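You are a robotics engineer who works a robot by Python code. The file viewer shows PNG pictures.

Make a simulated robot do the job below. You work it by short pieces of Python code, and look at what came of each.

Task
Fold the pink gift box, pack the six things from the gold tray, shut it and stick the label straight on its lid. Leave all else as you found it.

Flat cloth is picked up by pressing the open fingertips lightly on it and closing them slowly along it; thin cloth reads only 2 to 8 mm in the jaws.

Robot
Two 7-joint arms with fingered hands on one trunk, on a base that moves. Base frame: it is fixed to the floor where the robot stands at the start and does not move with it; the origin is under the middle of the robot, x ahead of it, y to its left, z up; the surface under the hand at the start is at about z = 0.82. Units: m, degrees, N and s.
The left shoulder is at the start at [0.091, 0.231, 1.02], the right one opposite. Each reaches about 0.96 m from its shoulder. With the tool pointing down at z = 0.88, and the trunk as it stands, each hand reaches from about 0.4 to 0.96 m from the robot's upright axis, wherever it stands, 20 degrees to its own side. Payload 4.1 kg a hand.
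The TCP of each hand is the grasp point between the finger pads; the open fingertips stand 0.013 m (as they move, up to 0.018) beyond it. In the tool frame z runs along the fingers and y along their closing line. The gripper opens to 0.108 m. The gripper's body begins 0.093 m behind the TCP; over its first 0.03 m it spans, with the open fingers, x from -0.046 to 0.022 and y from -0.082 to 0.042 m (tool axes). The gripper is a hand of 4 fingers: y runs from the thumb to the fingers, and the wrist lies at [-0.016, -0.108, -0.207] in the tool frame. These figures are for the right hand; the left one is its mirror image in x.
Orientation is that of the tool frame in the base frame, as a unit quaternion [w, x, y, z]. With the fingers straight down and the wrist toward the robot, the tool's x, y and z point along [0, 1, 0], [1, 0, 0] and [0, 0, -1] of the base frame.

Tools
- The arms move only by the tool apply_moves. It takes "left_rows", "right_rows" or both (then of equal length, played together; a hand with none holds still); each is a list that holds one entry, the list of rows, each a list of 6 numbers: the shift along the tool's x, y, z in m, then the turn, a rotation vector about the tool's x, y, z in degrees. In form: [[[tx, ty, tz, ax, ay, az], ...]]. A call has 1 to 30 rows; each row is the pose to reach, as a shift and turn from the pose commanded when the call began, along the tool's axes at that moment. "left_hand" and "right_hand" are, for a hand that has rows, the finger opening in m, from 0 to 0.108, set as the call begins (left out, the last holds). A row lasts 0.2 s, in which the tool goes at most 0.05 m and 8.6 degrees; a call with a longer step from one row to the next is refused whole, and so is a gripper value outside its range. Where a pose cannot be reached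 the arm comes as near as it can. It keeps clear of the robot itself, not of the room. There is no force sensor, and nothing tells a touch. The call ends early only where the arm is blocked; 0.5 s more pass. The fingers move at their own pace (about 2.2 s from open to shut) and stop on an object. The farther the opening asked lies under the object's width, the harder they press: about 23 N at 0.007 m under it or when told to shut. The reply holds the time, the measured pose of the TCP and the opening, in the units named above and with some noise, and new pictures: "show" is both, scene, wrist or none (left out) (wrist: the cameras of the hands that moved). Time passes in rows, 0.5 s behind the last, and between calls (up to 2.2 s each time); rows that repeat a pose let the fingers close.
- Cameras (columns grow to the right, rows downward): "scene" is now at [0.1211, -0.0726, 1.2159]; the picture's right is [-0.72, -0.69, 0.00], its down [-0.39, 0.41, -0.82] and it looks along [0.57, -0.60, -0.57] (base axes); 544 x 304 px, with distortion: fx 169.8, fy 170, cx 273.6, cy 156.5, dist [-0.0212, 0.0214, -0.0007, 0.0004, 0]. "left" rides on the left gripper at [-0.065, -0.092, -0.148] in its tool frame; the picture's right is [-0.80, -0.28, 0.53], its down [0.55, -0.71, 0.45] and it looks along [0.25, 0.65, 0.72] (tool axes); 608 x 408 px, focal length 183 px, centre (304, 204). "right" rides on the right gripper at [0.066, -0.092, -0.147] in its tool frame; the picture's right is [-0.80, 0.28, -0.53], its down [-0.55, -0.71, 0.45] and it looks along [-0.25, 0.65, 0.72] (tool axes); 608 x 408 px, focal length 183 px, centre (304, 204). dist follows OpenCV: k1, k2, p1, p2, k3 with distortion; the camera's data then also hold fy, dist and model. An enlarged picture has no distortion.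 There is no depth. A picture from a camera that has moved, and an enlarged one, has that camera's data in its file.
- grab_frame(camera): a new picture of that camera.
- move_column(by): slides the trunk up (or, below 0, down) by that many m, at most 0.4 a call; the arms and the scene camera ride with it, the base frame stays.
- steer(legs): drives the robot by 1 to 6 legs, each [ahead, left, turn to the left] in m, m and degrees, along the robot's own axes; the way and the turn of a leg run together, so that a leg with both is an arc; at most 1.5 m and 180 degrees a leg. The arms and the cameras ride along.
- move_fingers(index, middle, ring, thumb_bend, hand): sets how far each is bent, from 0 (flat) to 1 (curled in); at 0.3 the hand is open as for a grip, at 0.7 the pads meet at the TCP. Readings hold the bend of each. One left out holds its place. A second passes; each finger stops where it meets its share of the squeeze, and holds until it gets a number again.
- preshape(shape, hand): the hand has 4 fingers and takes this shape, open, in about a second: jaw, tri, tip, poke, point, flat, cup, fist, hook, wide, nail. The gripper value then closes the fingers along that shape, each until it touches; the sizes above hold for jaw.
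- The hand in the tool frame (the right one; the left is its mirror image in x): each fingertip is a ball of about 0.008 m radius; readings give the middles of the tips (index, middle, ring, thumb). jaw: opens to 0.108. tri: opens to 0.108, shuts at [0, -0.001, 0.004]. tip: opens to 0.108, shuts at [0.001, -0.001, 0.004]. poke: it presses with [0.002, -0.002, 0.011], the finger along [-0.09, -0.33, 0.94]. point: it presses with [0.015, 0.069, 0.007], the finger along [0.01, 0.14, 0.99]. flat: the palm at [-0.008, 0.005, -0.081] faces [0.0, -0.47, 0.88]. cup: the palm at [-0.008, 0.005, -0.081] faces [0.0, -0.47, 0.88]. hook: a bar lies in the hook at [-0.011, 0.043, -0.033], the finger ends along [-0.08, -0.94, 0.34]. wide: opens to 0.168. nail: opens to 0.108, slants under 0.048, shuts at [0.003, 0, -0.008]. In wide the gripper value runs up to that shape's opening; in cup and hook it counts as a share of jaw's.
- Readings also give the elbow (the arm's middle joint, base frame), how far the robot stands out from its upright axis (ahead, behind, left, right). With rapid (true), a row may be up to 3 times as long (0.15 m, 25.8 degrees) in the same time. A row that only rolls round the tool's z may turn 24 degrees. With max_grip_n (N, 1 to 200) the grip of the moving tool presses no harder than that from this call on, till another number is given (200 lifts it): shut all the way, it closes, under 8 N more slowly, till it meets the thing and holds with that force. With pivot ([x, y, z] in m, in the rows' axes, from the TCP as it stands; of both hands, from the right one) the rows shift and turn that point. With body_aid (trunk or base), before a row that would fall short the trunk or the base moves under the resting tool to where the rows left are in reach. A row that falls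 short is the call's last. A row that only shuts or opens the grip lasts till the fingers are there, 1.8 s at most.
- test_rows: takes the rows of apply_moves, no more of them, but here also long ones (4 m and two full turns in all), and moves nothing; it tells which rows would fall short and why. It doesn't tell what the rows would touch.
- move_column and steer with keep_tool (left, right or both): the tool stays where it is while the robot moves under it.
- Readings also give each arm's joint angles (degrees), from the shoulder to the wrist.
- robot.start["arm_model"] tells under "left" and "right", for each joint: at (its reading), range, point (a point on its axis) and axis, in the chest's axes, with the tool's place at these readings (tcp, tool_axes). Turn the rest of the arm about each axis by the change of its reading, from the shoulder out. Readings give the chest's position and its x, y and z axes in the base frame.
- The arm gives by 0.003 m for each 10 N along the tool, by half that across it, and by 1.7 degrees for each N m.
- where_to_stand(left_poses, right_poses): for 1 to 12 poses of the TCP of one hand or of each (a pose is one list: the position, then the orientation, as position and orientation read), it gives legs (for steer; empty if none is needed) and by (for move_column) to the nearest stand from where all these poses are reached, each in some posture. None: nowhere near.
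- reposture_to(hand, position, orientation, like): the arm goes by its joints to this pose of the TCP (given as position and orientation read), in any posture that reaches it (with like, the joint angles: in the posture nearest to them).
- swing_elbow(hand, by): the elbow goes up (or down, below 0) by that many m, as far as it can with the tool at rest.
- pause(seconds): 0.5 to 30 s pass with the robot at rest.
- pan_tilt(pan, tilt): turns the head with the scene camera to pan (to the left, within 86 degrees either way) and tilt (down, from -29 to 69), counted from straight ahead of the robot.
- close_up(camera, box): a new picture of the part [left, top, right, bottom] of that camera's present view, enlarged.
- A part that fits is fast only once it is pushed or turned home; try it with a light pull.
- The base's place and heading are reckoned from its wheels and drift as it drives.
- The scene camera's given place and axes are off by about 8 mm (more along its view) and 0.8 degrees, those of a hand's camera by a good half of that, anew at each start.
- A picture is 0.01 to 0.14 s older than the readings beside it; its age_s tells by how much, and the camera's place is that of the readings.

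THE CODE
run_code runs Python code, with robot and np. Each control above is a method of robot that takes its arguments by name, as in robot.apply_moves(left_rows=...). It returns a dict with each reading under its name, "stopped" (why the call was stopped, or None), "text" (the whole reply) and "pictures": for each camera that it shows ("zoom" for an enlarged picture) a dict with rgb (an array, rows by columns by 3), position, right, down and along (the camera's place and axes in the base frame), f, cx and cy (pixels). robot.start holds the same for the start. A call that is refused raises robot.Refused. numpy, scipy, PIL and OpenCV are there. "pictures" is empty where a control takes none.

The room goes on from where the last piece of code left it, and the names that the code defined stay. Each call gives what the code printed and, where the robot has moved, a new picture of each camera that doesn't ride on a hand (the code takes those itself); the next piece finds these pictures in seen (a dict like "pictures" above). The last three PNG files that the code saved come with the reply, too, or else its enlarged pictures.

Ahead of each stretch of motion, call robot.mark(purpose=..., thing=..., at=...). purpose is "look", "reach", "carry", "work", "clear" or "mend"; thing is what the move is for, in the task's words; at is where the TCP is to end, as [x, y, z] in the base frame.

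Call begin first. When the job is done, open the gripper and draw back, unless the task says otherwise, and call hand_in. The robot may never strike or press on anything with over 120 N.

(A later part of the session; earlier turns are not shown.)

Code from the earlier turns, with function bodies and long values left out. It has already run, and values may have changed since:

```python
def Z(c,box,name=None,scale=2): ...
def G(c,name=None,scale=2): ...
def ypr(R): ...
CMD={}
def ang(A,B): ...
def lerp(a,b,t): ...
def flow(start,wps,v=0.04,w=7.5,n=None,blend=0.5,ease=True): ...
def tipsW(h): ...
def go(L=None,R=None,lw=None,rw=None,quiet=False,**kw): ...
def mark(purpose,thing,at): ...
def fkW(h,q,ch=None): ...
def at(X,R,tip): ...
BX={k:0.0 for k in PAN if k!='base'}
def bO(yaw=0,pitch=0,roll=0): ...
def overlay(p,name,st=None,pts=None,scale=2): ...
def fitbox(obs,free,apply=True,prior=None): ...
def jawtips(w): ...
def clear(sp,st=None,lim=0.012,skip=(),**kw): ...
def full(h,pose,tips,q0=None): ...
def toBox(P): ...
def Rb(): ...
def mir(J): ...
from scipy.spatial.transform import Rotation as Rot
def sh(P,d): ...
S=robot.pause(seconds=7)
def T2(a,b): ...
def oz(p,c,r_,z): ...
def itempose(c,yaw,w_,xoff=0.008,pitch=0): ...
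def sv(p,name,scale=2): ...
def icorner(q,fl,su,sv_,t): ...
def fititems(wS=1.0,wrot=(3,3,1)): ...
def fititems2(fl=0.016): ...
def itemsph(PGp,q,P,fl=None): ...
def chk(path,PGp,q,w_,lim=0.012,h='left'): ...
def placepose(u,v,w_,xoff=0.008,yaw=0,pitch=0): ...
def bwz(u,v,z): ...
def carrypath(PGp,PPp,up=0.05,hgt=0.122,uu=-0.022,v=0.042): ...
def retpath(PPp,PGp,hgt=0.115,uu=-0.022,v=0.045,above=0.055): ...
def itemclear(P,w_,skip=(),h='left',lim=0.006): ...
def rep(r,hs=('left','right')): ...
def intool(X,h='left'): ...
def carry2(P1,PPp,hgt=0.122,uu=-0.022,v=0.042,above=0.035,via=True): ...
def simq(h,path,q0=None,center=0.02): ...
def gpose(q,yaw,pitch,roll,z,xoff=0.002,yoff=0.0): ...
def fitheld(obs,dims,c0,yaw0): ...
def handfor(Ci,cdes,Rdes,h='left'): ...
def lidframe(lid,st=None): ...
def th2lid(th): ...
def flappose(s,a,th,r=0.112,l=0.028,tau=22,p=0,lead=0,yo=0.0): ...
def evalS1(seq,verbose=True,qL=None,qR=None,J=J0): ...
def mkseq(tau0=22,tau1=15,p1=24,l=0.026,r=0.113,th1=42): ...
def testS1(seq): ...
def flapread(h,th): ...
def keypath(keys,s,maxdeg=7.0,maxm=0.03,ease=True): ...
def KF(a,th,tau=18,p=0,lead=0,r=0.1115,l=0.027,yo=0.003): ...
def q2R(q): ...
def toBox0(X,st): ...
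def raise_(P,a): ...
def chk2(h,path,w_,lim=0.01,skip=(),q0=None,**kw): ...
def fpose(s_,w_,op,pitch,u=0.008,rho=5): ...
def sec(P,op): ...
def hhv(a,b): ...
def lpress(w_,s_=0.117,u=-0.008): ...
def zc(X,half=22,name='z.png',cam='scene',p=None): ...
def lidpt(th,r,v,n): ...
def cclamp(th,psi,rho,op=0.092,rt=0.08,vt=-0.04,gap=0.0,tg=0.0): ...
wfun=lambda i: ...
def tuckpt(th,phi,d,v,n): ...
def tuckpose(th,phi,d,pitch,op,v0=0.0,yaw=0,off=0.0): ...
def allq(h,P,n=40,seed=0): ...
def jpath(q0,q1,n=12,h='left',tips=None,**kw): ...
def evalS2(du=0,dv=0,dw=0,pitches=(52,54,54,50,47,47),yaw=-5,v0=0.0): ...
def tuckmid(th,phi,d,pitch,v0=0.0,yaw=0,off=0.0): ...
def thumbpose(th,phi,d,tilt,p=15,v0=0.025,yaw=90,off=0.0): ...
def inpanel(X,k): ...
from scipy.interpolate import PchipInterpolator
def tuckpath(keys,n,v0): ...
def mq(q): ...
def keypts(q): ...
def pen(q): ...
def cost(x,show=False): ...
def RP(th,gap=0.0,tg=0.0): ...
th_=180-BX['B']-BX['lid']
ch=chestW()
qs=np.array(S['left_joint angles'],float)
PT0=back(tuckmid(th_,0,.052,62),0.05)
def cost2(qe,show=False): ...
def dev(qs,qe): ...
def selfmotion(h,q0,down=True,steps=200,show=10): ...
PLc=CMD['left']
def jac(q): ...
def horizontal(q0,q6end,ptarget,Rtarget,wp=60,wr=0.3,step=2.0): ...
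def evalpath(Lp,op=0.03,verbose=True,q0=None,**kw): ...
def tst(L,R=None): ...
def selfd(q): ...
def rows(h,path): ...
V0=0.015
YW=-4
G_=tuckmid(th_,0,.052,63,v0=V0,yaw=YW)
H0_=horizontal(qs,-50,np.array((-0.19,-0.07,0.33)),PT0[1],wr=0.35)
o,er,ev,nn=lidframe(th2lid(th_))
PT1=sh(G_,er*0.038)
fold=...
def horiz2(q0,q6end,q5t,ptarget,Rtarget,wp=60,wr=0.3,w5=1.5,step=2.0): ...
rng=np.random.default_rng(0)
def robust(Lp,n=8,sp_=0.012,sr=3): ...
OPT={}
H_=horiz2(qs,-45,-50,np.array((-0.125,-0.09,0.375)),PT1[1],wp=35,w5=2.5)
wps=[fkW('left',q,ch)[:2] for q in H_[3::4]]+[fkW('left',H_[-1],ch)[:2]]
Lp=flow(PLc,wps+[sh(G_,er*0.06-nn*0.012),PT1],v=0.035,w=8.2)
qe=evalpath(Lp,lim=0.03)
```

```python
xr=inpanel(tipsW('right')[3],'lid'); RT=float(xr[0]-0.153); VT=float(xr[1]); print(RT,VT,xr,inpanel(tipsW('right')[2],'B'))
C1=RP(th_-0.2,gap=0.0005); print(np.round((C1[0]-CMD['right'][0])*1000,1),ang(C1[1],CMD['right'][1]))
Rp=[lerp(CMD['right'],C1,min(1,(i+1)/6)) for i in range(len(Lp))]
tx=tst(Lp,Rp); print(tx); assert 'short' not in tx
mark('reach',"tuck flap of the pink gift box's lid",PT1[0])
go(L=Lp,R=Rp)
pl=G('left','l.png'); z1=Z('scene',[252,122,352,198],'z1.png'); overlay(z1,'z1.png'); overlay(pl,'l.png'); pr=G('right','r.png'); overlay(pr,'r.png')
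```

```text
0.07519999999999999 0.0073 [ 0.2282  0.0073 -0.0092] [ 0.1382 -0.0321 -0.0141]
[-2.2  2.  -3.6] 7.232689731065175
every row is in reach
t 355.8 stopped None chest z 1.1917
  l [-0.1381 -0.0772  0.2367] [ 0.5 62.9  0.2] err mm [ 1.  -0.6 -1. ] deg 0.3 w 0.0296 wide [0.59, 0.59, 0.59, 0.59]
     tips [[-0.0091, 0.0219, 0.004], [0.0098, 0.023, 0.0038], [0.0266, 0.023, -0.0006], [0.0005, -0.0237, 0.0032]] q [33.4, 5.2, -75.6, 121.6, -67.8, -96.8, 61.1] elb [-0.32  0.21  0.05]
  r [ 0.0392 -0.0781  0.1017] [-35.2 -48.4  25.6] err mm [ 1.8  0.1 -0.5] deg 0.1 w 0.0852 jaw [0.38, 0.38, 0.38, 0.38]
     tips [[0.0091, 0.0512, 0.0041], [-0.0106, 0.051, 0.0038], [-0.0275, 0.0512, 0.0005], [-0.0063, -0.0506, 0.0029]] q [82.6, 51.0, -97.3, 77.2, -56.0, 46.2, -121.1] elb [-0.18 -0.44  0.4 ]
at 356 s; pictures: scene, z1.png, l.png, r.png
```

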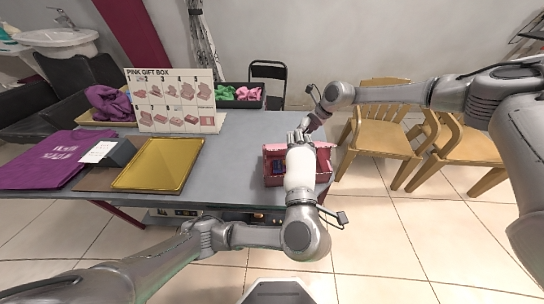

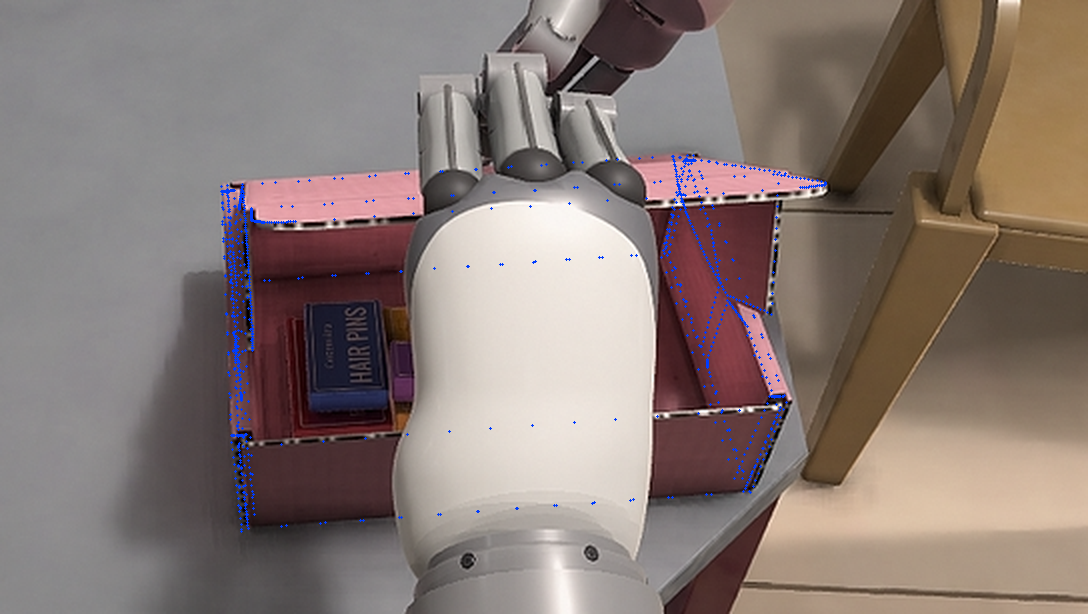

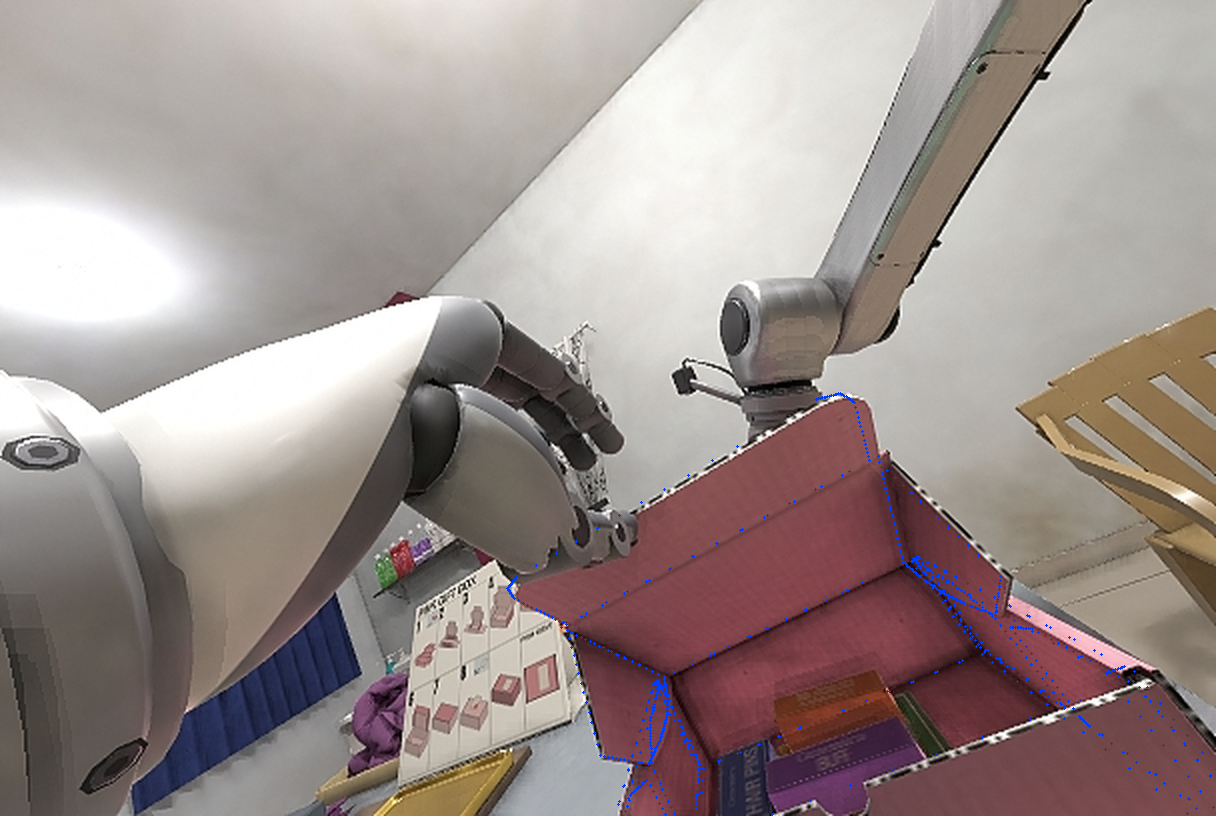

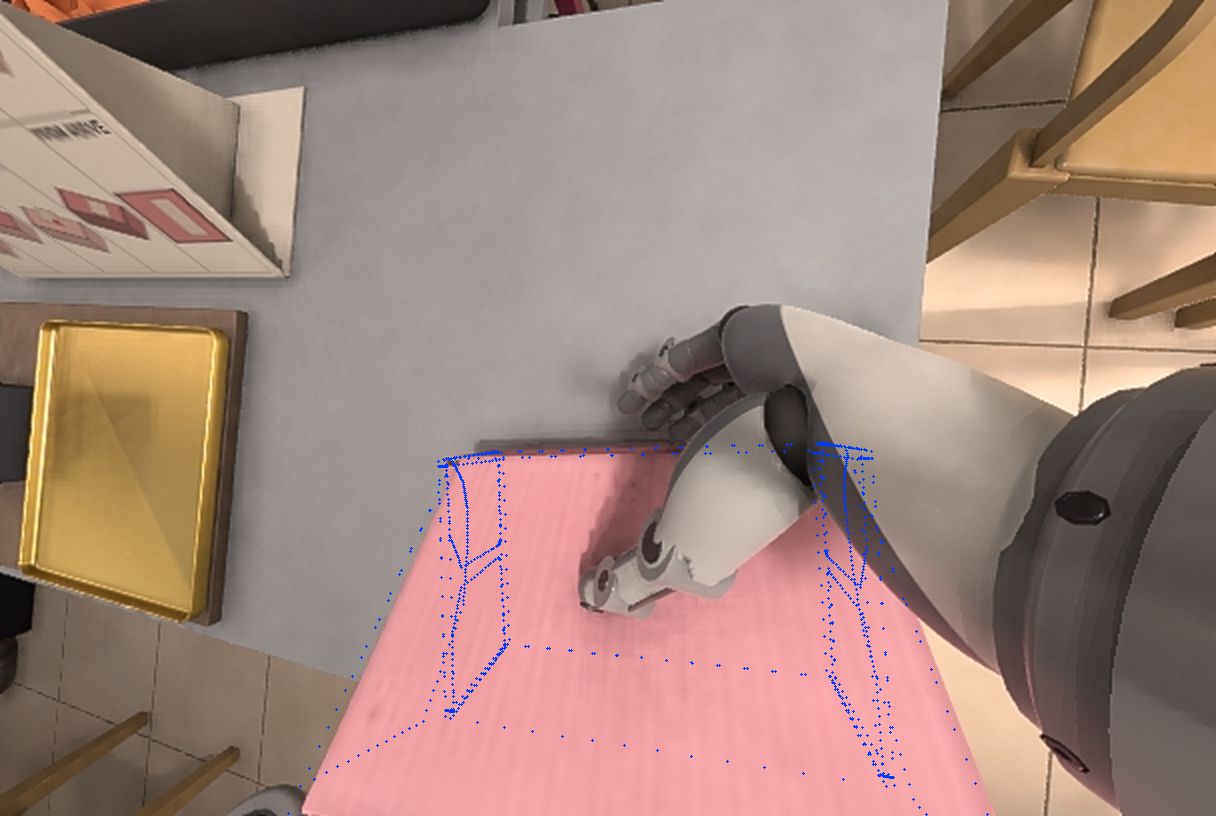

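```python
obs=[(pl,'tuck',0.371,-0.103,853,398),(pl,'lid',0.308,-0.113,886,453),(pl,'lid',0.308,0.113,566,625),(pl,'dR',0.2796,-0.177,1011,580),(pl,'dL',0.2796,0.177,601,756),(pl,'F',-0.1525,-0.121,1157,677),(pl,'lid',0.153,-0.113,908,562),(pl,'lid',0.153,0.113,672,676),
(z1,'F',-0.1525,0.121,239,445),(z1,'F',-0.1525,-0.121,786,405),(z1,'F',-0.0795,0.121,247,524),(z1,'F',-0.0795,-0.121,753,488),(z1,'tuck',0.371,-0.103,826,190),(z1,'tuck',0.371,0.103,252,217)]
st=fitbox(obs,['x','y','yaw','lid','dR','dL']); th_=180-BX['B']-BX['lid']; print('theta',th_)
print('R thumb',inpanel(tipsW('right')[3],'lid'),'R ring',inpanel(tipsW('right')[2],'B'))
print([inpanel(x,'tuck')-[.308,0,0] for x in tipsW('left')])
G_=tuckmid(th_,0,.051,63,v0=V0,yaw=YW)
La=flow(CMD['left'],[G_],v=0.014,w=5); print(len(La))
_=chk2('left',La,0.03,lim=0.012)
A_=np.array([(th_,0,63),(th_,22,79),(th_-0.5,47,92),(th_-1.5,74,99)],float); n=12; wt=np.ones(n); wt[0]=.5; wt[-1]=.5
VF=PchipInterpolator(np.arange(4),A_)(np.cumsum(wt)/wt.sum()*3)
Lf=[tuckmid(a,b,.051,c,v0=V0,yaw=YW) for a,b,c in VF]
q=np.array(S['left_joint angles'],float)
for (a,b,c),P in zip(VF,Lf):
    sp,q,e=full('left',P,mir(jawtips(0.004)),q); print(np.round([a,b,c]),np.round(P[0],3),clear(sp,lim=0.03,lid=th2lid(a),tuck=b,skip=('eBR','eBL','eFR','eFL')),'wrist',np.round(fkW('left',q,ch)[2][5],2))
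```

```text
{'x': np.float64(-0.0305), 'y': np.float64(-0.0865), 'yaw': np.float64(3.4), 'lid': np.float64(51.7), 'dR': np.float64(86.8), 'dL': np.float64(87.6)} res mm [3.2 1.4 0.9 1.  0.4 4.5 1.4 3.4 2.2 1.7 2.  3.5 1.2 6.5]
theta 39.924425509691915
R thumb [ 0.2293  0.01   -0.009 ] R ring [ 0.1328 -0.023  -0.0103]
[array([ 0.0943,  0.0059, -0.0246]), array([ 0.0941,  0.0248, -0.0263]), array([ 0.0977,  0.0417, -0.0259]), array([0.0846, 0.0168, 0.0197])]
5
   l 1 [-0.095  0.016  0.226] tuck~t3(in)11 
   l 2 [-0.087  0.016  0.219] tuck~t3(in)11 
   l 3 [-0.081  0.015  0.213] tuck~t3(in)12 
   l 4 [-0.078  0.015  0.211] tuck~t3(in)12 
  q end [ 33.   9. -75. 118. -66. -92.  68.]
[40.  3. 65.] [-0.111 -0.076  0.209] tuck~t3(in)-1 wrist [-0.35 -0.05  0.19]
[40.  9. 70.] [-0.114 -0.076  0.204] tuck~t3(in)-1 wrist [-0.35 -0.05  0.17]
[40. 15. 74.] [-0.117 -0.077  0.199] tuck~t3(in)-1 wrist [-0.35 -0.05  0.15]
[40. 21. 78.] [-0.119 -0.077  0.194] tuck~t3(in)-1 wrist [-0.35 -0.05  0.12]
[40. 27. 82.] [-0.121 -0.077  0.188] tuck~t3(in)-1 wrist [-0.34 -0.05  0.1 ]
[40. 34. 86.] [-0.122 -0.077  0.182] tuck~t3(in)-1 wrist [-0.34 -0.05  0.08]
[40. 41. 90.] [-0.123 -0.077  0.175] tuck~t3(in)-1 wrist [-0.33 -0.05  0.06]
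[39. 48. 92.] [-0.123 -0.077  0.168] tuck~t3(in)-1 wrist [-0.33 -0.06  0.04]
[39. 55. 95.] [-0.122 -0.077  0.161] tuck~t3(in)-1 wrist [-0.32 -0.06  0.03]
[39. 63. 97.] [-0.12  -0.077  0.154] tuck~t3(in)-1 wrist [-0.31 -0.05  0.02]
[39. 70. 98.] [-0.118 -0.076  0.147] tuck~t3(in)-1 wrist [-0.31 -0.05  0.  ]
[38. 74. 99.] [-0.116 -0.076  0.144] tuck~t3(in)-1 wrist [-0.31 -0.05 -0.  ]
at 356 s; pictures: none, as the robot has not moved
```

```python
tx=tst(La+Lf); print(tx); assert 'short' not in tx
mark('reach',"tuck flap of the pink gift box's lid",G_[0])
go(L=La,quiet=True)
xr=inpanel(tipsW('right')[3],'lid'); RT=float(xr[0]-0.153); VT=float(xr[1])
RP0=RP(th_); dR_=(CMD['right'][0]-RP0[0])
def RPc(th,extra=0.0):
    P=RP(th); return (P[0]+dR_+Rb()@np.array([-extra,0,0]),P[1])
Rf=[CMD['right']]+[lerp(CMD['right'],RPc(a+0.3,0.002),min(1,(i+1)/3)) for i,(a,b,c) in enumerate(VF)]
mark('work',"tuck flap of the pink gift box's lid",Lf[-1][0])
go(L=[G_]+Lf,R=Rf,lw=0.0)
stt=dict(BX,lid=th2lid(VF[-1][0]),tuck=VF[-1][1])
pl=G('left','l.png'); z1=Z('scene',[252,122,352,198],'z1.png'); overlay(z1,'z1.png',st=stt); overlay(pl,'l.png',st=stt); pr=G('right','r.png'); overlay(pr,'r.png',st=stt)
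```

```text
every row is in reach
t 357.3 stopped None chest z 1.1917
t 361.6 stopped None chest z 1.1917
  l [-0.123  -0.0778  0.1455] [-0.8 99.4  0.4] err mm [-7.2 -1.4  1.9] deg 0.6 w 0.0014 wide [0.7, 0.71, 0.7, 0.68]
     tips [[-0.0069, 0.0046, 0.0054], [0.0113, 0.0063, 0.0026], [0.0279, 0.0063, 0.0004], [-0.0006, -0.0066, 0.0017]] q [34.8, 14.5, -84.8, 88.3, -100.8, -96.1, 102.5] elb [-0.31  0.27  0.06]
  r [ 0.041  -0.0797  0.1035] [-34.5 -45.7  27.6] err mm [ 6.3 -1.4  1.8] deg 1.7 w 0.0854 jaw [0.38, 0.37, 0.33, 0.38]
     tips [[0.0091, 0.0512, 0.0041], [-0.0083, 0.0517, 0.0038], [-0.0272, 0.058, -0.002], [-0.0063, -0.0506, 0.0029]] q [82.7, 51.9, -97.4, 78.7, -58.0, 43.3, -120.4] elb [-0.19 -0.44  0.4 ]
at 362 s; pictures: scene, z1.png, l.png, r.png
```

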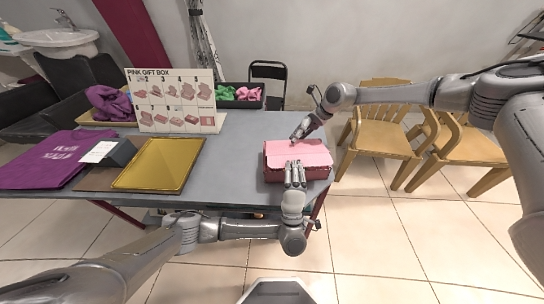

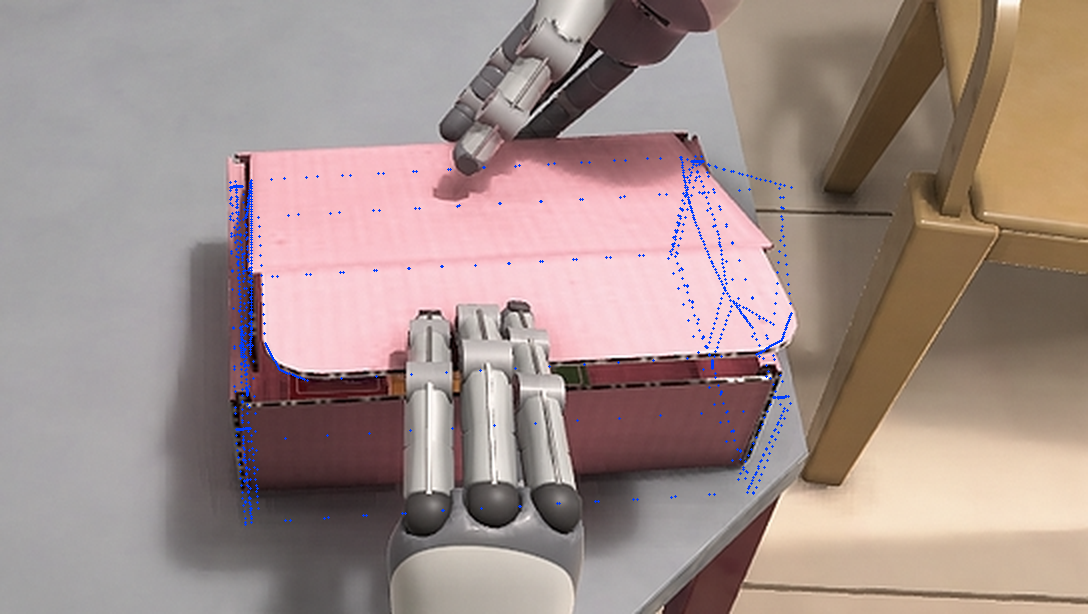

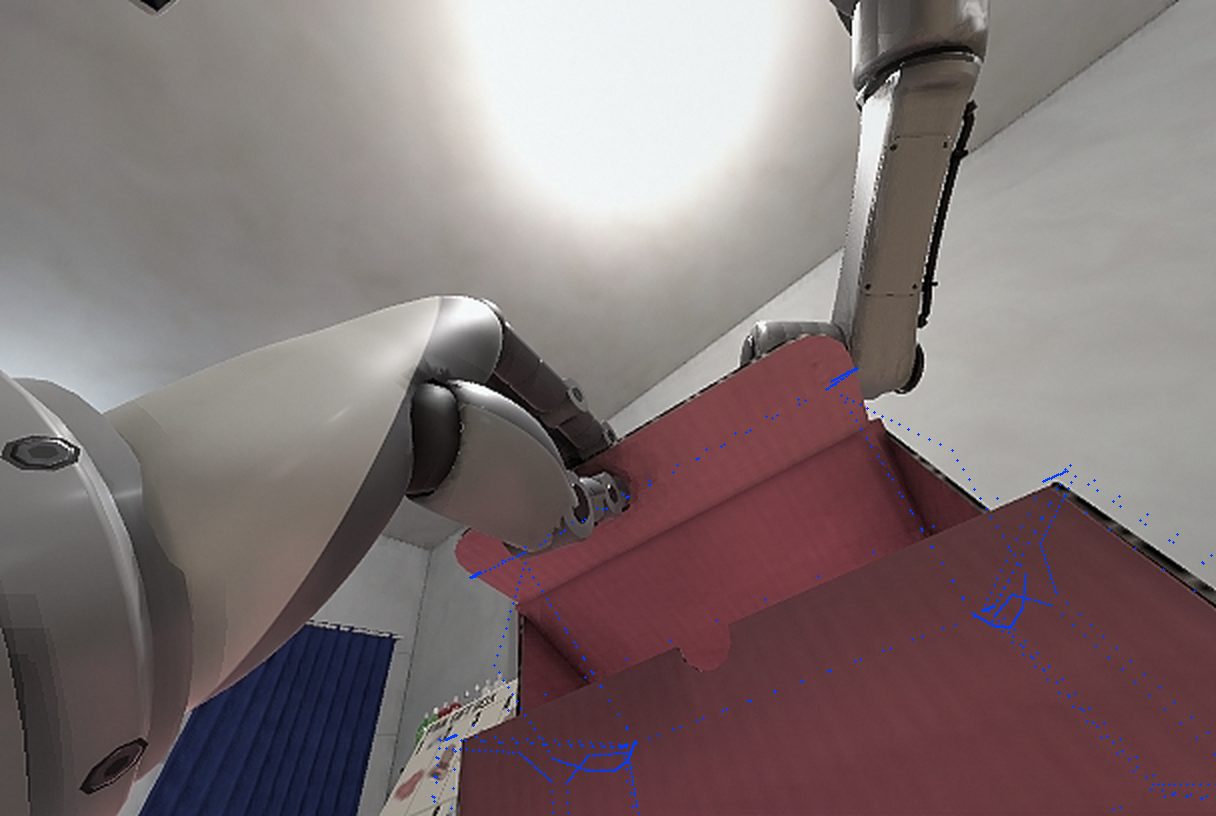

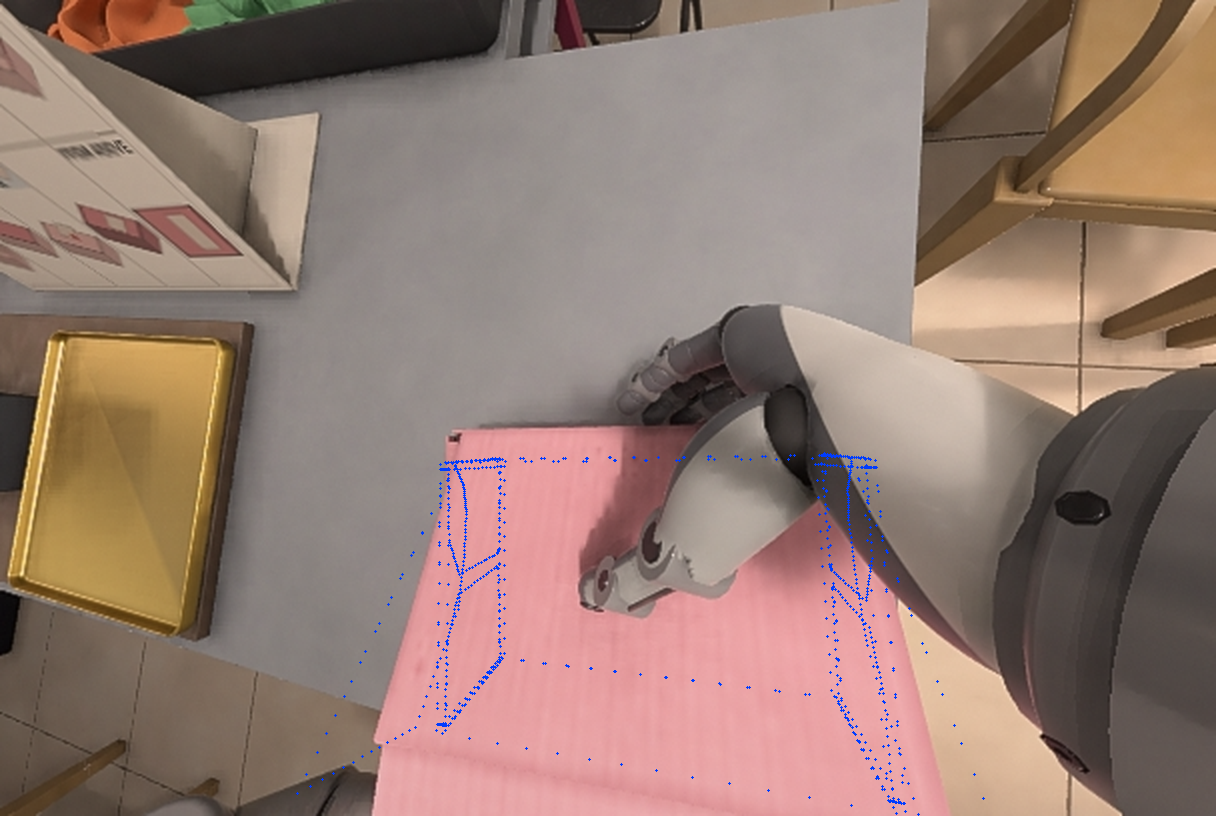

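```python
obs=[(pl,'tuck',0.371,-0.103,828,337),(pl,'lid',0.308,-0.113,881,421),(pl,'lid',0.308,0.113,519,603),(pl,'tuck',0.371,0.103,456,545),(pl,'F',-0.1525,-0.121,1055,483),(pl,'F',-0.1525,0.121,461,740),
(z1,'F',-0.1525,0.121,238,405),(z1,'F',-0.1525,-0.121,776,376),(z1,'F',-0.0795,0.121,246,489),(z1,'F',-0.0795,-0.121,746,464),(z1,'tuck',0.371,-0.103,791,341),(z1,'tuck',0.371,0.103,276,363),(z1,'lid',0.308,-0.113,772,246),(z1,'lid',0.308,0.113,256,274),(z1,'lid',0.153,0.113,250,153),(z1,'lid',0.153,-0.113,675,134),(pr,'lid',0.153,0.113,456,431),(pr,'lid',0.308,0.113,376,740)]
BXold=dict(BX)
st=fitbox(obs,['x','y','yaw','lid','tuck','ry'],apply=False)
st=fitbox(obs,['x','y','yaw','lid','tuck']); th_=180-BX['B']-BX['lid']; print('theta',th_)
print('R thumb',inpanel(tipsW('right')[3],'lid'),'R fingers',[inpanel(x,'B') for x in tipsW('right')[:3]])
print([inpanel(x,'tuck')-[.308,0,0] for x in tipsW('left')])
overlay(z1,'z1.png'); overlay(pl,'l.png')
```

```text
{'x': np.float64(-0.0135), 'y': np.float64(-0.086), 'yaw': np.float64(3.1), 'lid': np.float64(68.4), 'tuck': np.float64(13.3), 'ry': np.float64(1.1)} res mm [3.  0.4 1.3 0.2 3.9 5.3 1.7 1.2 2.  3.6 2.7 2.6 0.7 2.3 2.4 1.4 2.  3.8]
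{'x': np.float64(-0.012), 'y': np.float64(-0.086), 'yaw': np.float64(3.0), 'lid': np.float64(67.9), 'tuck': np.float64(12.8)} res mm [3.5 0.5 1.  0.5 4.4 5.6 1.6 1.5 2.2 4.3 2.9 2.8 1.1 2.2 1.3 0.5 1.2 3.9]
theta 23.736733973050974
R thumb [ 0.2404  0.0093 -0.0221] R fingers [array([ 0.1506,  0.0044, -0.0137]), array([ 0.1422, -0.0082, -0.0051]), array([ 0.1329, -0.0265, -0.002 ])]
[array([ 0.0477,  0.0068, -0.004 ]), array([ 0.0497,  0.0252, -0.005 ]), array([ 0.0507,  0.0419, -0.0046]), array([0.0469, 0.0133, 0.0076])]
at 362 s; pictures: z1.png, l.png
```

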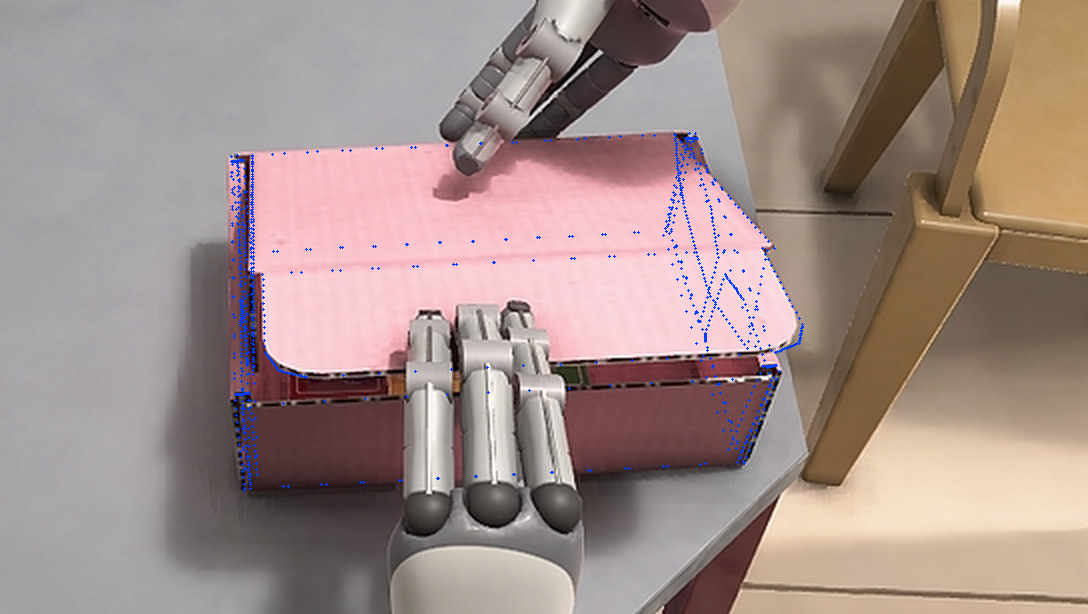

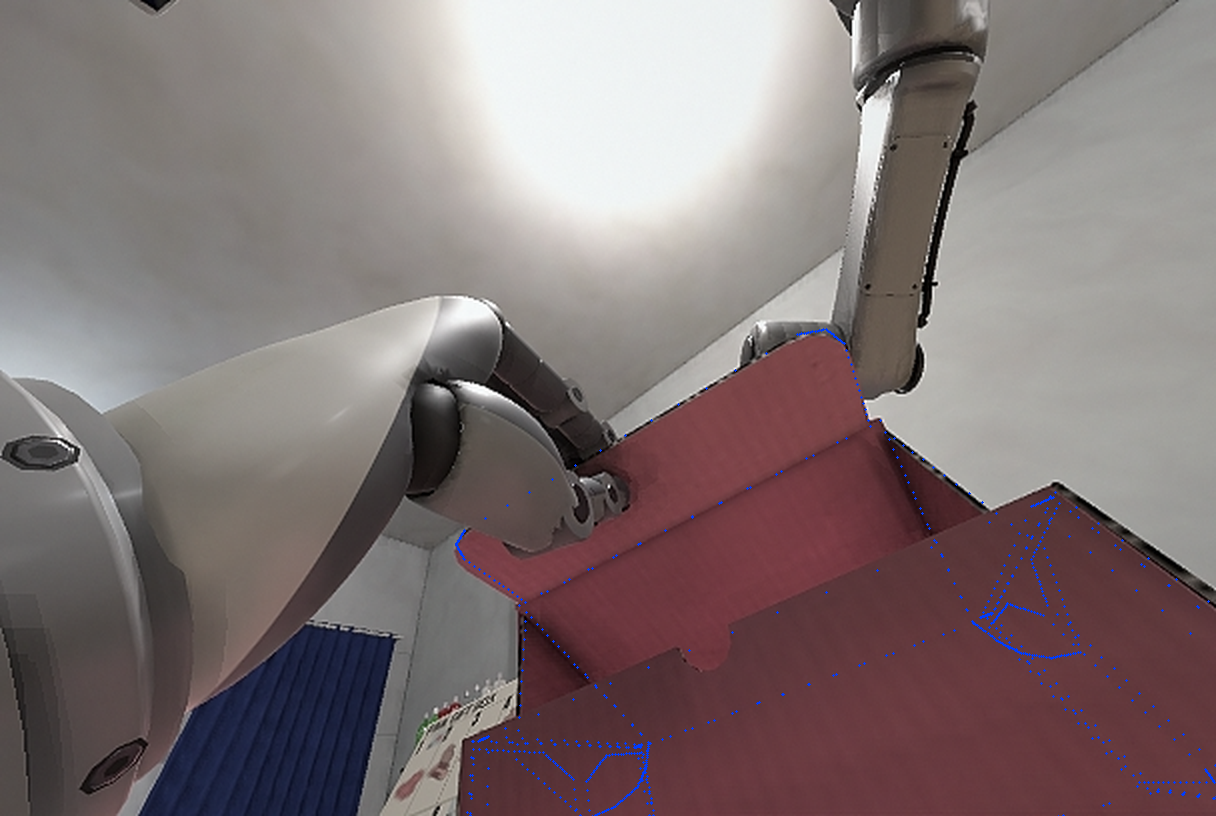

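```python
P_=CMD['left']; dirc=Rb()@np.array([0.94,0,-0.34])
P2=(P_[0]+dirc*0.011,bO(YW,106,0))
Lf=flow(P_,[P2],v=0.003,w=2)
q=np.array(S['left_joint angles'],float); sp,q,e=full('left',P2,mir(jawtips(0.004)),q); print(len(Lf),np.round(q),clear(sp,lim=0.03,skip=('eBR','eBL','eFR','eFL')),[(n,np.round(X,3)) for n,X,r_ in sp if n in('flange','cam','neck')])
tx=tst(Lf); print(tx); assert 'short' not in tx
mark('work',"tuck flap of the pink gift box's lid",P2[0])
go(L=Lf)
pl=G('left','l.png'); z1=Z('scene',[252,122,352,198],'z1.png'); pr=G('right','r.png')
```

```text
5 [  37.   14.  -84.   79. -104.  -99.  110.] lid~t3(in)19 tuck~r8(out)-5 [('neck', array([-0.224, -0.058,  0.056])), ('flange', array([-0.241, -0.058,  0.026])), ('cam', array([-0.228, -0.144,  0.002]))]
every row is in reach
t 363.1 stopped None chest z 1.1916
  l [-0.1123 -0.0767  0.1404] [ -1.  106.5   0.1] err mm [-6.7 -0.8  0.5] deg 0.5 w 0.0002 wide [0.7, 0.71, 0.7, 0.68]
     tips [[-0.004, 0.0046, 0.0034], [0.0108, 0.0063, 0.0026], [0.0275, 0.0055, 0.0012], [-0.0009, -0.0097, 0.0029]] q [36.8, 13.8, -84.5, 80.7, -105.1, -99.3, 108.6] elb [-0.3   0.26  0.07]
  r [ 0.0406 -0.0813  0.1015] [-35.  -46.9  27. ] err mm [ 5.9 -2.9 -0.2] deg 0.7 w 0.0872 jaw [0.38, 0.39, 0.41, 0.37]
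     tips [[0.0095, 0.0502, 0.005], [-0.0096, 0.0508, 0.0052], [-0.0318, 0.0467, 0.0011], [-0.0061, -0.0536, 0.0017]] q [82.3, 52.0, -97.2, 78.6, -57.3, 44.1, -120.6] elb [-0.19 -0.45  0.4 ]
at 363 s; pictures: scene, l.png, z1.png, r.png
```

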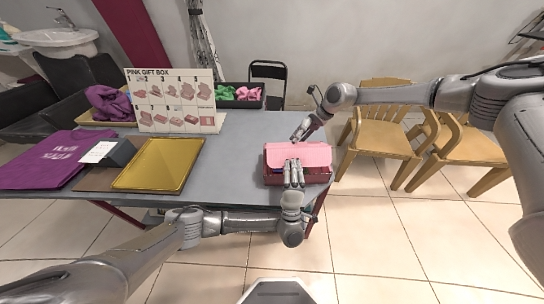

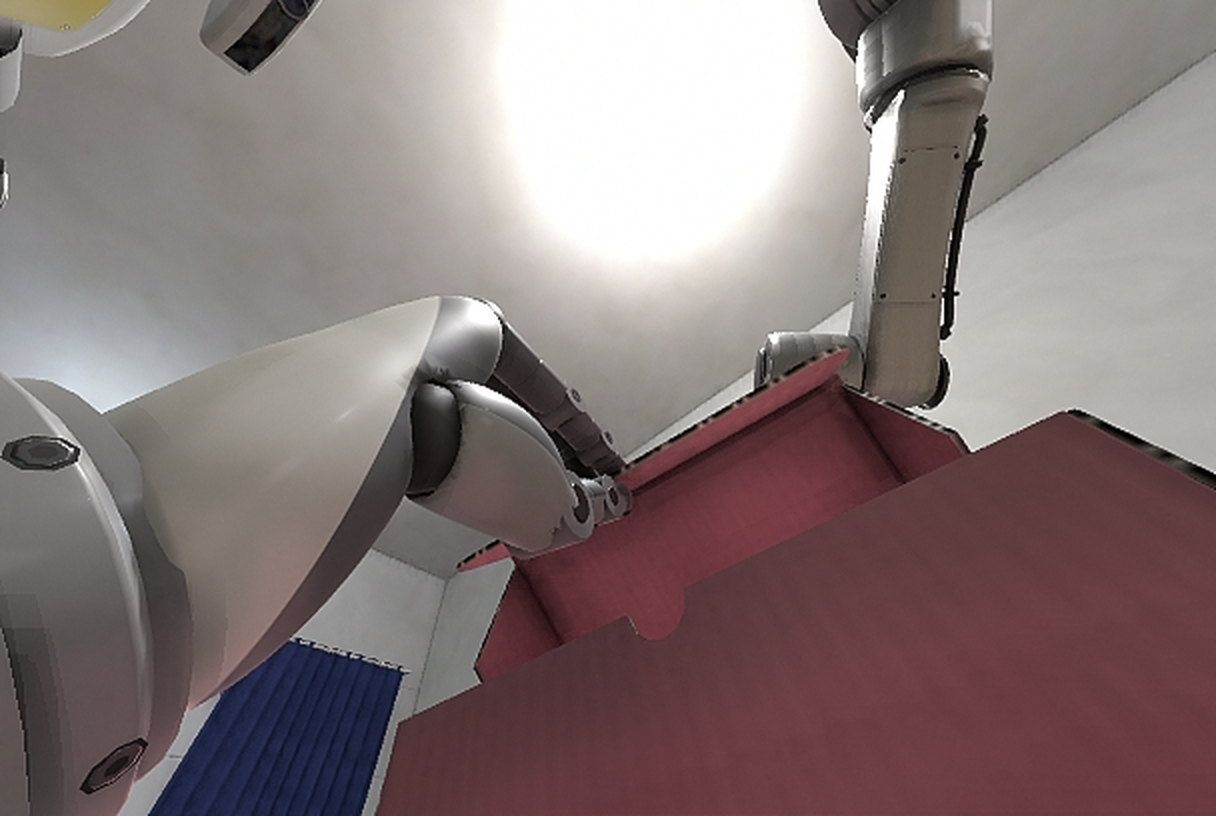

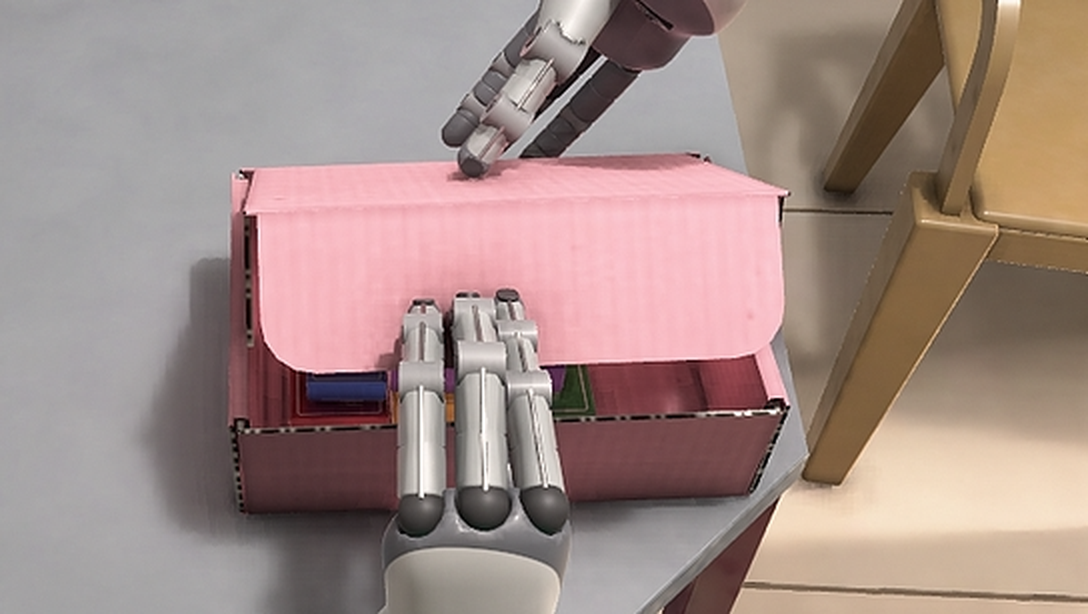

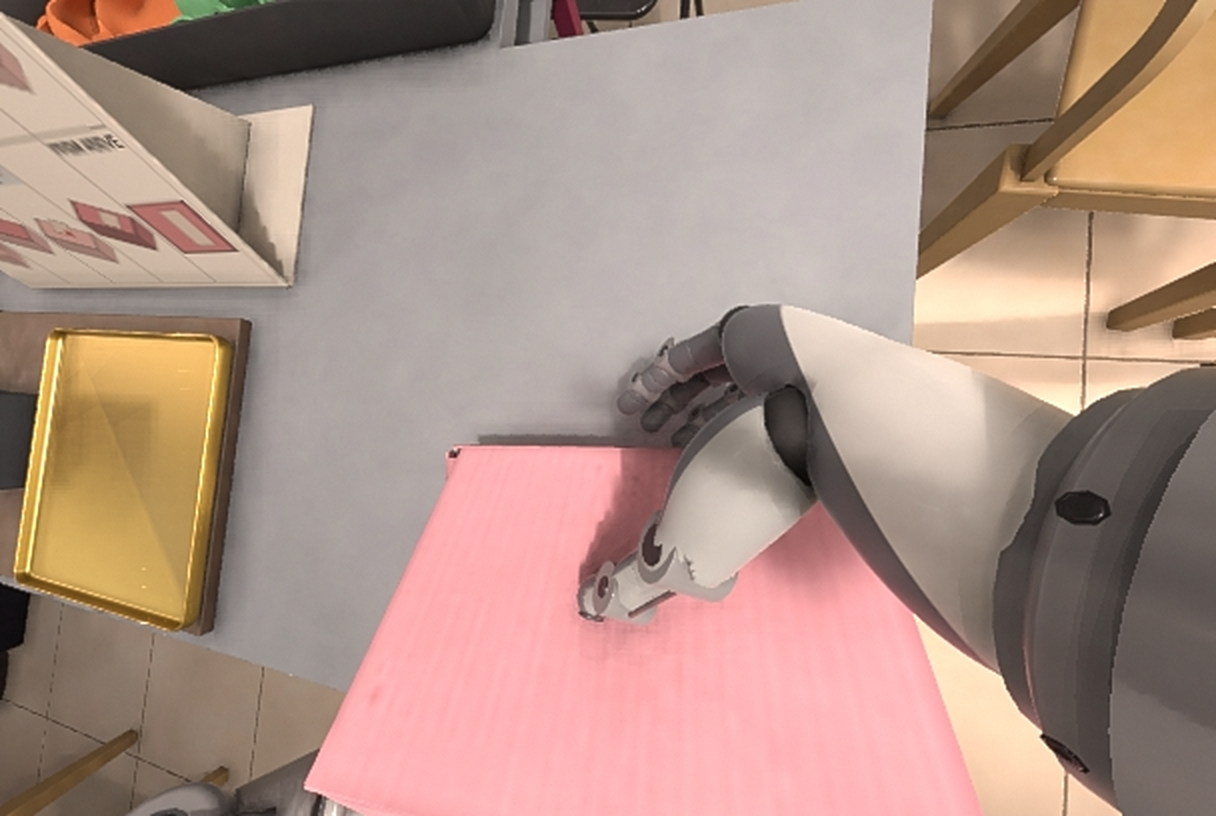

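```python
obs=[(pl,'tuck',0.371,-0.103,844,352),(pl,'tuck',0.371,0.103,460,567),(pl,'dR',0.2796,-0.177,958,434),(pl,'dL',0.2796,0.177,476,668),(pl,'F',-0.1525,-0.121,1068,410),(pl,'F',-0.1525,0.121,399,723),
(z1,'F',-0.1525,0.121,235,432),(z1,'F',-0.1525,-0.121,783,411),(z1,'F',-0.0795,0.121,243,512),(z1,'F',-0.0795,-0.121,751,493),(z1,'tuck',0.371,-0.103,772,344),(z1,'tuck',0.371,0.103,274,358),(z1,'lid',0.308,-0.113,790,193),(z1,'lid',0.308,0.113,243,212),(z1,'lid',0.153,0.113,253,169),(pr,'lid',0.153,0.113,459,447),(pr,'lid',0.308,0.113,306,789)]
BX['tuck']=70;BX['lid']=th2lid(37)
st=fitbox(obs,['x','y','yaw','lid','tuck','ry'],apply=False)
st=fitbox(obs,['x','y','yaw','lid','tuck']); th_=180-BX['B']-BX['lid']; print('theta',th_)
print('R thumb',inpanel(tipsW('right')[3],'lid'),'R fingers',[inpanel(x,'B') for x in tipsW('right')[:3]])
print([inpanel(x,'tuck')-[.308,0,0] for x in tipsW('left')])
print(np.round([toBox(x) for x in tipsW('left')],4))
overlay(z1,'z1.png'); overlay(pl,'l.png')
```

```text
{'x': np.float64(-0.0275), 'y': np.float64(-0.0869), 'yaw': np.float64(1.8), 'lid': np.float64(54.3), 'tuck': np.float64(75.9), 'ry': np.float64(0.3)} res mm [1.4 0.9 1.8 3.7 3.8 4.9 1.9 1.3 2.  3.3 1.4 3.  0.5 0.7 2.  0.9 3.2]
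{'x': np.float64(-0.0272), 'y': np.float64(-0.0869), 'yaw': np.float64(1.8), 'lid': np.float64(54.2), 'tuck': np.float64(76.0)} res mm [1.4 0.9 1.9 3.8 3.8 4.7 1.8 1.2 2.  3.4 1.5 3.  0.5 0.7 1.8 0.9 3.2]
theta 37.432496531289225
R thumb [ 0.2334  0.008  -0.0104] R fingers [array([ 0.1484,  0.0065, -0.027 ]), array([ 0.1389, -0.0071, -0.0174]), array([ 0.1336, -0.0252, -0.0043])]
[array([ 0.0473,  0.0088, -0.0072]), array([ 0.0469,  0.0237, -0.0086]), array([ 0.0478,  0.0404, -0.0079]), array([0.0531, 0.0118, 0.006 ])]
[[-0.083   0.0088  0.1458]
 [-0.0835  0.0237  0.1472]
 [-0.0838  0.0404  0.1461]
 [-0.0793  0.0118  0.1319]]
at 363 s; pictures: z1.png, l.png
```

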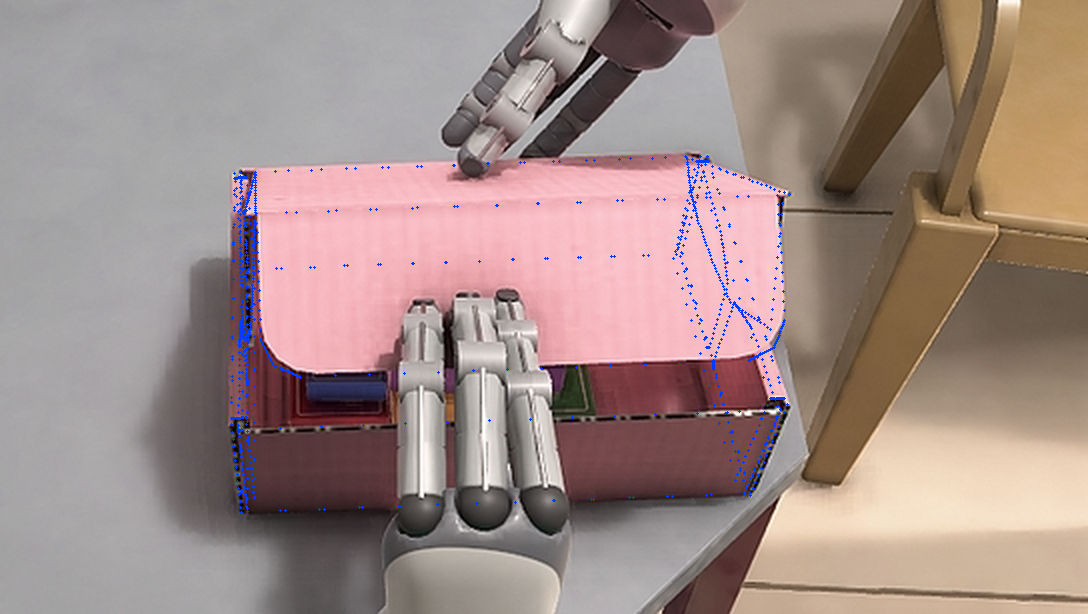

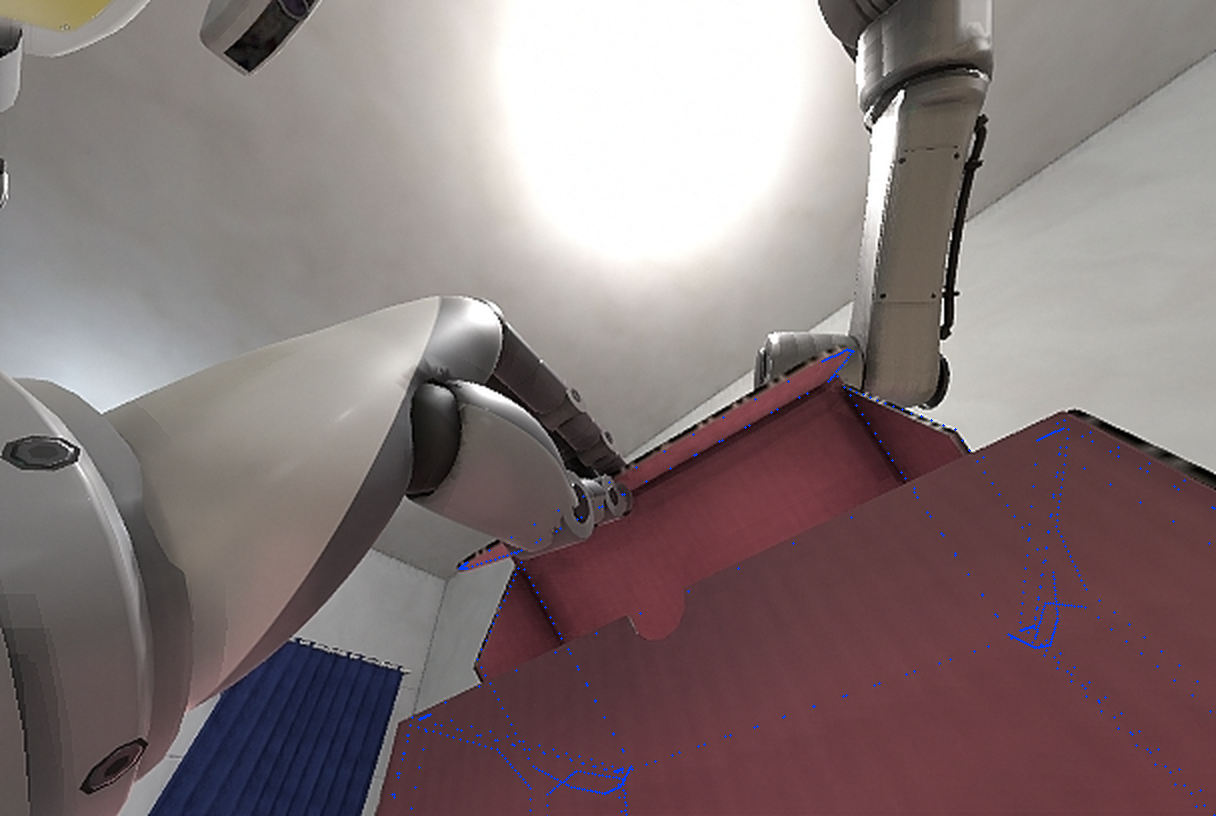

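```python
OPL=0.036
def fball(op): J=mir(jawtips(op))[1].copy(); return J
def Lgeo(th,phi,pitch,op):
    d=0.047-0.007*np.radians((phi-th-38.6)+(106-pitch))
    return at(tuckpt(th,phi,d,0.0237,-0.0086),bO(-2.5,pitch,0),fball(op)),d
P0g,_=Lgeo(th_,76,106,-0.002); DL=CMD['left'][0]-P0g[0]; print('offset',np.round(DL*1000,1),ang(P0g[1],CMD['left'][1]))
A_=np.array([(th_,76,106),(36.5,83,91),(34,96,75),(31,106,65),(28,109,60)],float); n=13; wt=np.ones(n); wt[0]=.5; wt[-1]=.5
VF=PchipInterpolator(np.arange(len(A_)),A_)(np.cumsum(wt)/wt.sum()*(len(A_)-1))
Lf=[]; q=np.array(S['left_joint angles'],float)
for i,(a,b,c) in enumerate(VF):
    op=min(OPL,-0.002+0.05*(0.2*(i+1)+0.15)); P,d=Lgeo(a,b,c,op); Lf.append(sh(P,DL))
    sp,q,e=full('left',P,mir(jawtips(op)),q); th_sp=[x for x in sp if x[0][0]=='t']
    print(np.round([a,b,c]),'d %.3f'%d,np.round(toBox(P[0]),3),'| thumb:',clear(th_sp,lim=0.02,lid=th2lid(a),tuck=b,skip=('eBR','eBL','eFR','eFL')),'| rest:',clear([x for x in sp if x[0][0]!='t' and x[0][-1]!='8'],lim=0.012,lid=th2lid(a),tuck=b,skip=('eBR','eBL','eFR','eFL')),'tip',np.round(toBox(tuckpt(a,b,.068,0,0)),3)[[0,2]])
print(np.round(q))
RT=0.08; VT=0.008
RP0=RP(th_); print(np.round((CMD['right'][0]-RP0[0])*1000,1),ang(CMD['right'][1],RP0[1]))
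CR0=CMD['right']
def RPrel(th):
    P=RP(th); return (CR0[0]+P[0]-RP0[0],P[1]@RP0[1].T@CR0[1])
Rf=[RPrel(a+2*min(1,(i+1)/4)*(a<th_-2)+ (th_-a)*(a>=th_-2)) for i,(a,b,c) in enumerate(VF)]
print(np.round([toBox(P[0]) for P in Rf],3)[::3]); print(tst(Lf,Rf))
```

```text
offset [ 8.1 -0.2  0.1] 0.2966457905269313
[ 37.  77. 104.] d 0.047 [-0.084  0.014  0.131] | thumb: F~t1(out)17 tuck~t3(in)10 | rest: tuck~i7(out)10 tip [-0.094  0.126]
[37. 79. 99.] d 0.046 [-0.083  0.014  0.124] | thumb: F~t2(out)11 tuck~t3(in)16 | rest: tuck~i7(out)11 tip [-0.093  0.124]
[37. 82. 94.] d 0.045 [-0.083  0.014  0.117] | thumb: F~t2(out)2 | rest: tuck~i7(out)11 tip [-0.091  0.12 ]
[36. 85. 88.] d 0.044 [-0.084  0.014  0.115] | thumb: F~t2(out)3 tuck~t3(in)20 | rest: tuck~m7(out)12 tip [-0.089  0.116]
[35. 89. 83.] d 0.042 [-0.084  0.014  0.111] | thumb: F~t3(out)2 tuck~t3(in)16 | rest: tuck~m7(out)12 tip [-0.085  0.11 ]
[34. 94. 77.] d 0.041 [-0.084  0.014  0.108] | thumb: F~t3(out)-1 tuck~t3(in)14 | rest: tuck~m7(out)11 tip [-0.081  0.105]
[34. 98. 73.] d 0.040 [-0.084  0.014  0.106] | thumb: F~t3(out)-1 tuck~t3(out)13 | rest: tuck~m7(out)10 tip [-0.077  0.1  ]
[ 33. 102.  69.] d 0.039 [-0.084  0.014  0.103] | thumb: F~t3(out)-2 tuck~t3(out)15 | rest: tuck~m7(out)9 tip [-0.073  0.095]
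[ 32. 105.  66.] d 0.038 [-0.084  0.015  0.101] | thumb: F~t3(out)-1 tuck~t3(out)16 | rest: tuck~m7(out)8 tip [-0.07   0.091]
[ 30. 107.  64.] d 0.037 [-0.084  0.015  0.099] | thumb: F~t3(out)0 tuck~t3(out)18 | rest: tuck~m7(out)8 tip [-0.068  0.088]
[ 30. 108.  62.] d 0.037 [-0.085  0.015  0.097] | thumb: F~t3(out)2 | rest: tuck~m7(out)7 tip [-0.067  0.085]
[ 28. 109.  61.] d 0.036 [-0.086  0.015  0.095] | thumb: F~t3(out)3 | rest: tuck~m7(out)6 tip [-0.066  0.082]
[ 28. 109.  60.] d 0.036 [-0.086  0.015  0.094] | thumb: F~t3(out)4 | rest: tuck~m7(out)6 tip [-0.066  0.081]
[ 25.  13. -79. 106. -70. -88.  84.]
[-3.3  5.6 -4.3] 3.69814212383625
[[0.062 0.007 0.102]
 [0.062 0.007 0.102]
 [0.061 0.007 0.101]
 [0.059 0.007 0.099]
 [0.058 0.007 0.098]]
every row is in reach
at 363 s; pictures: scene
```

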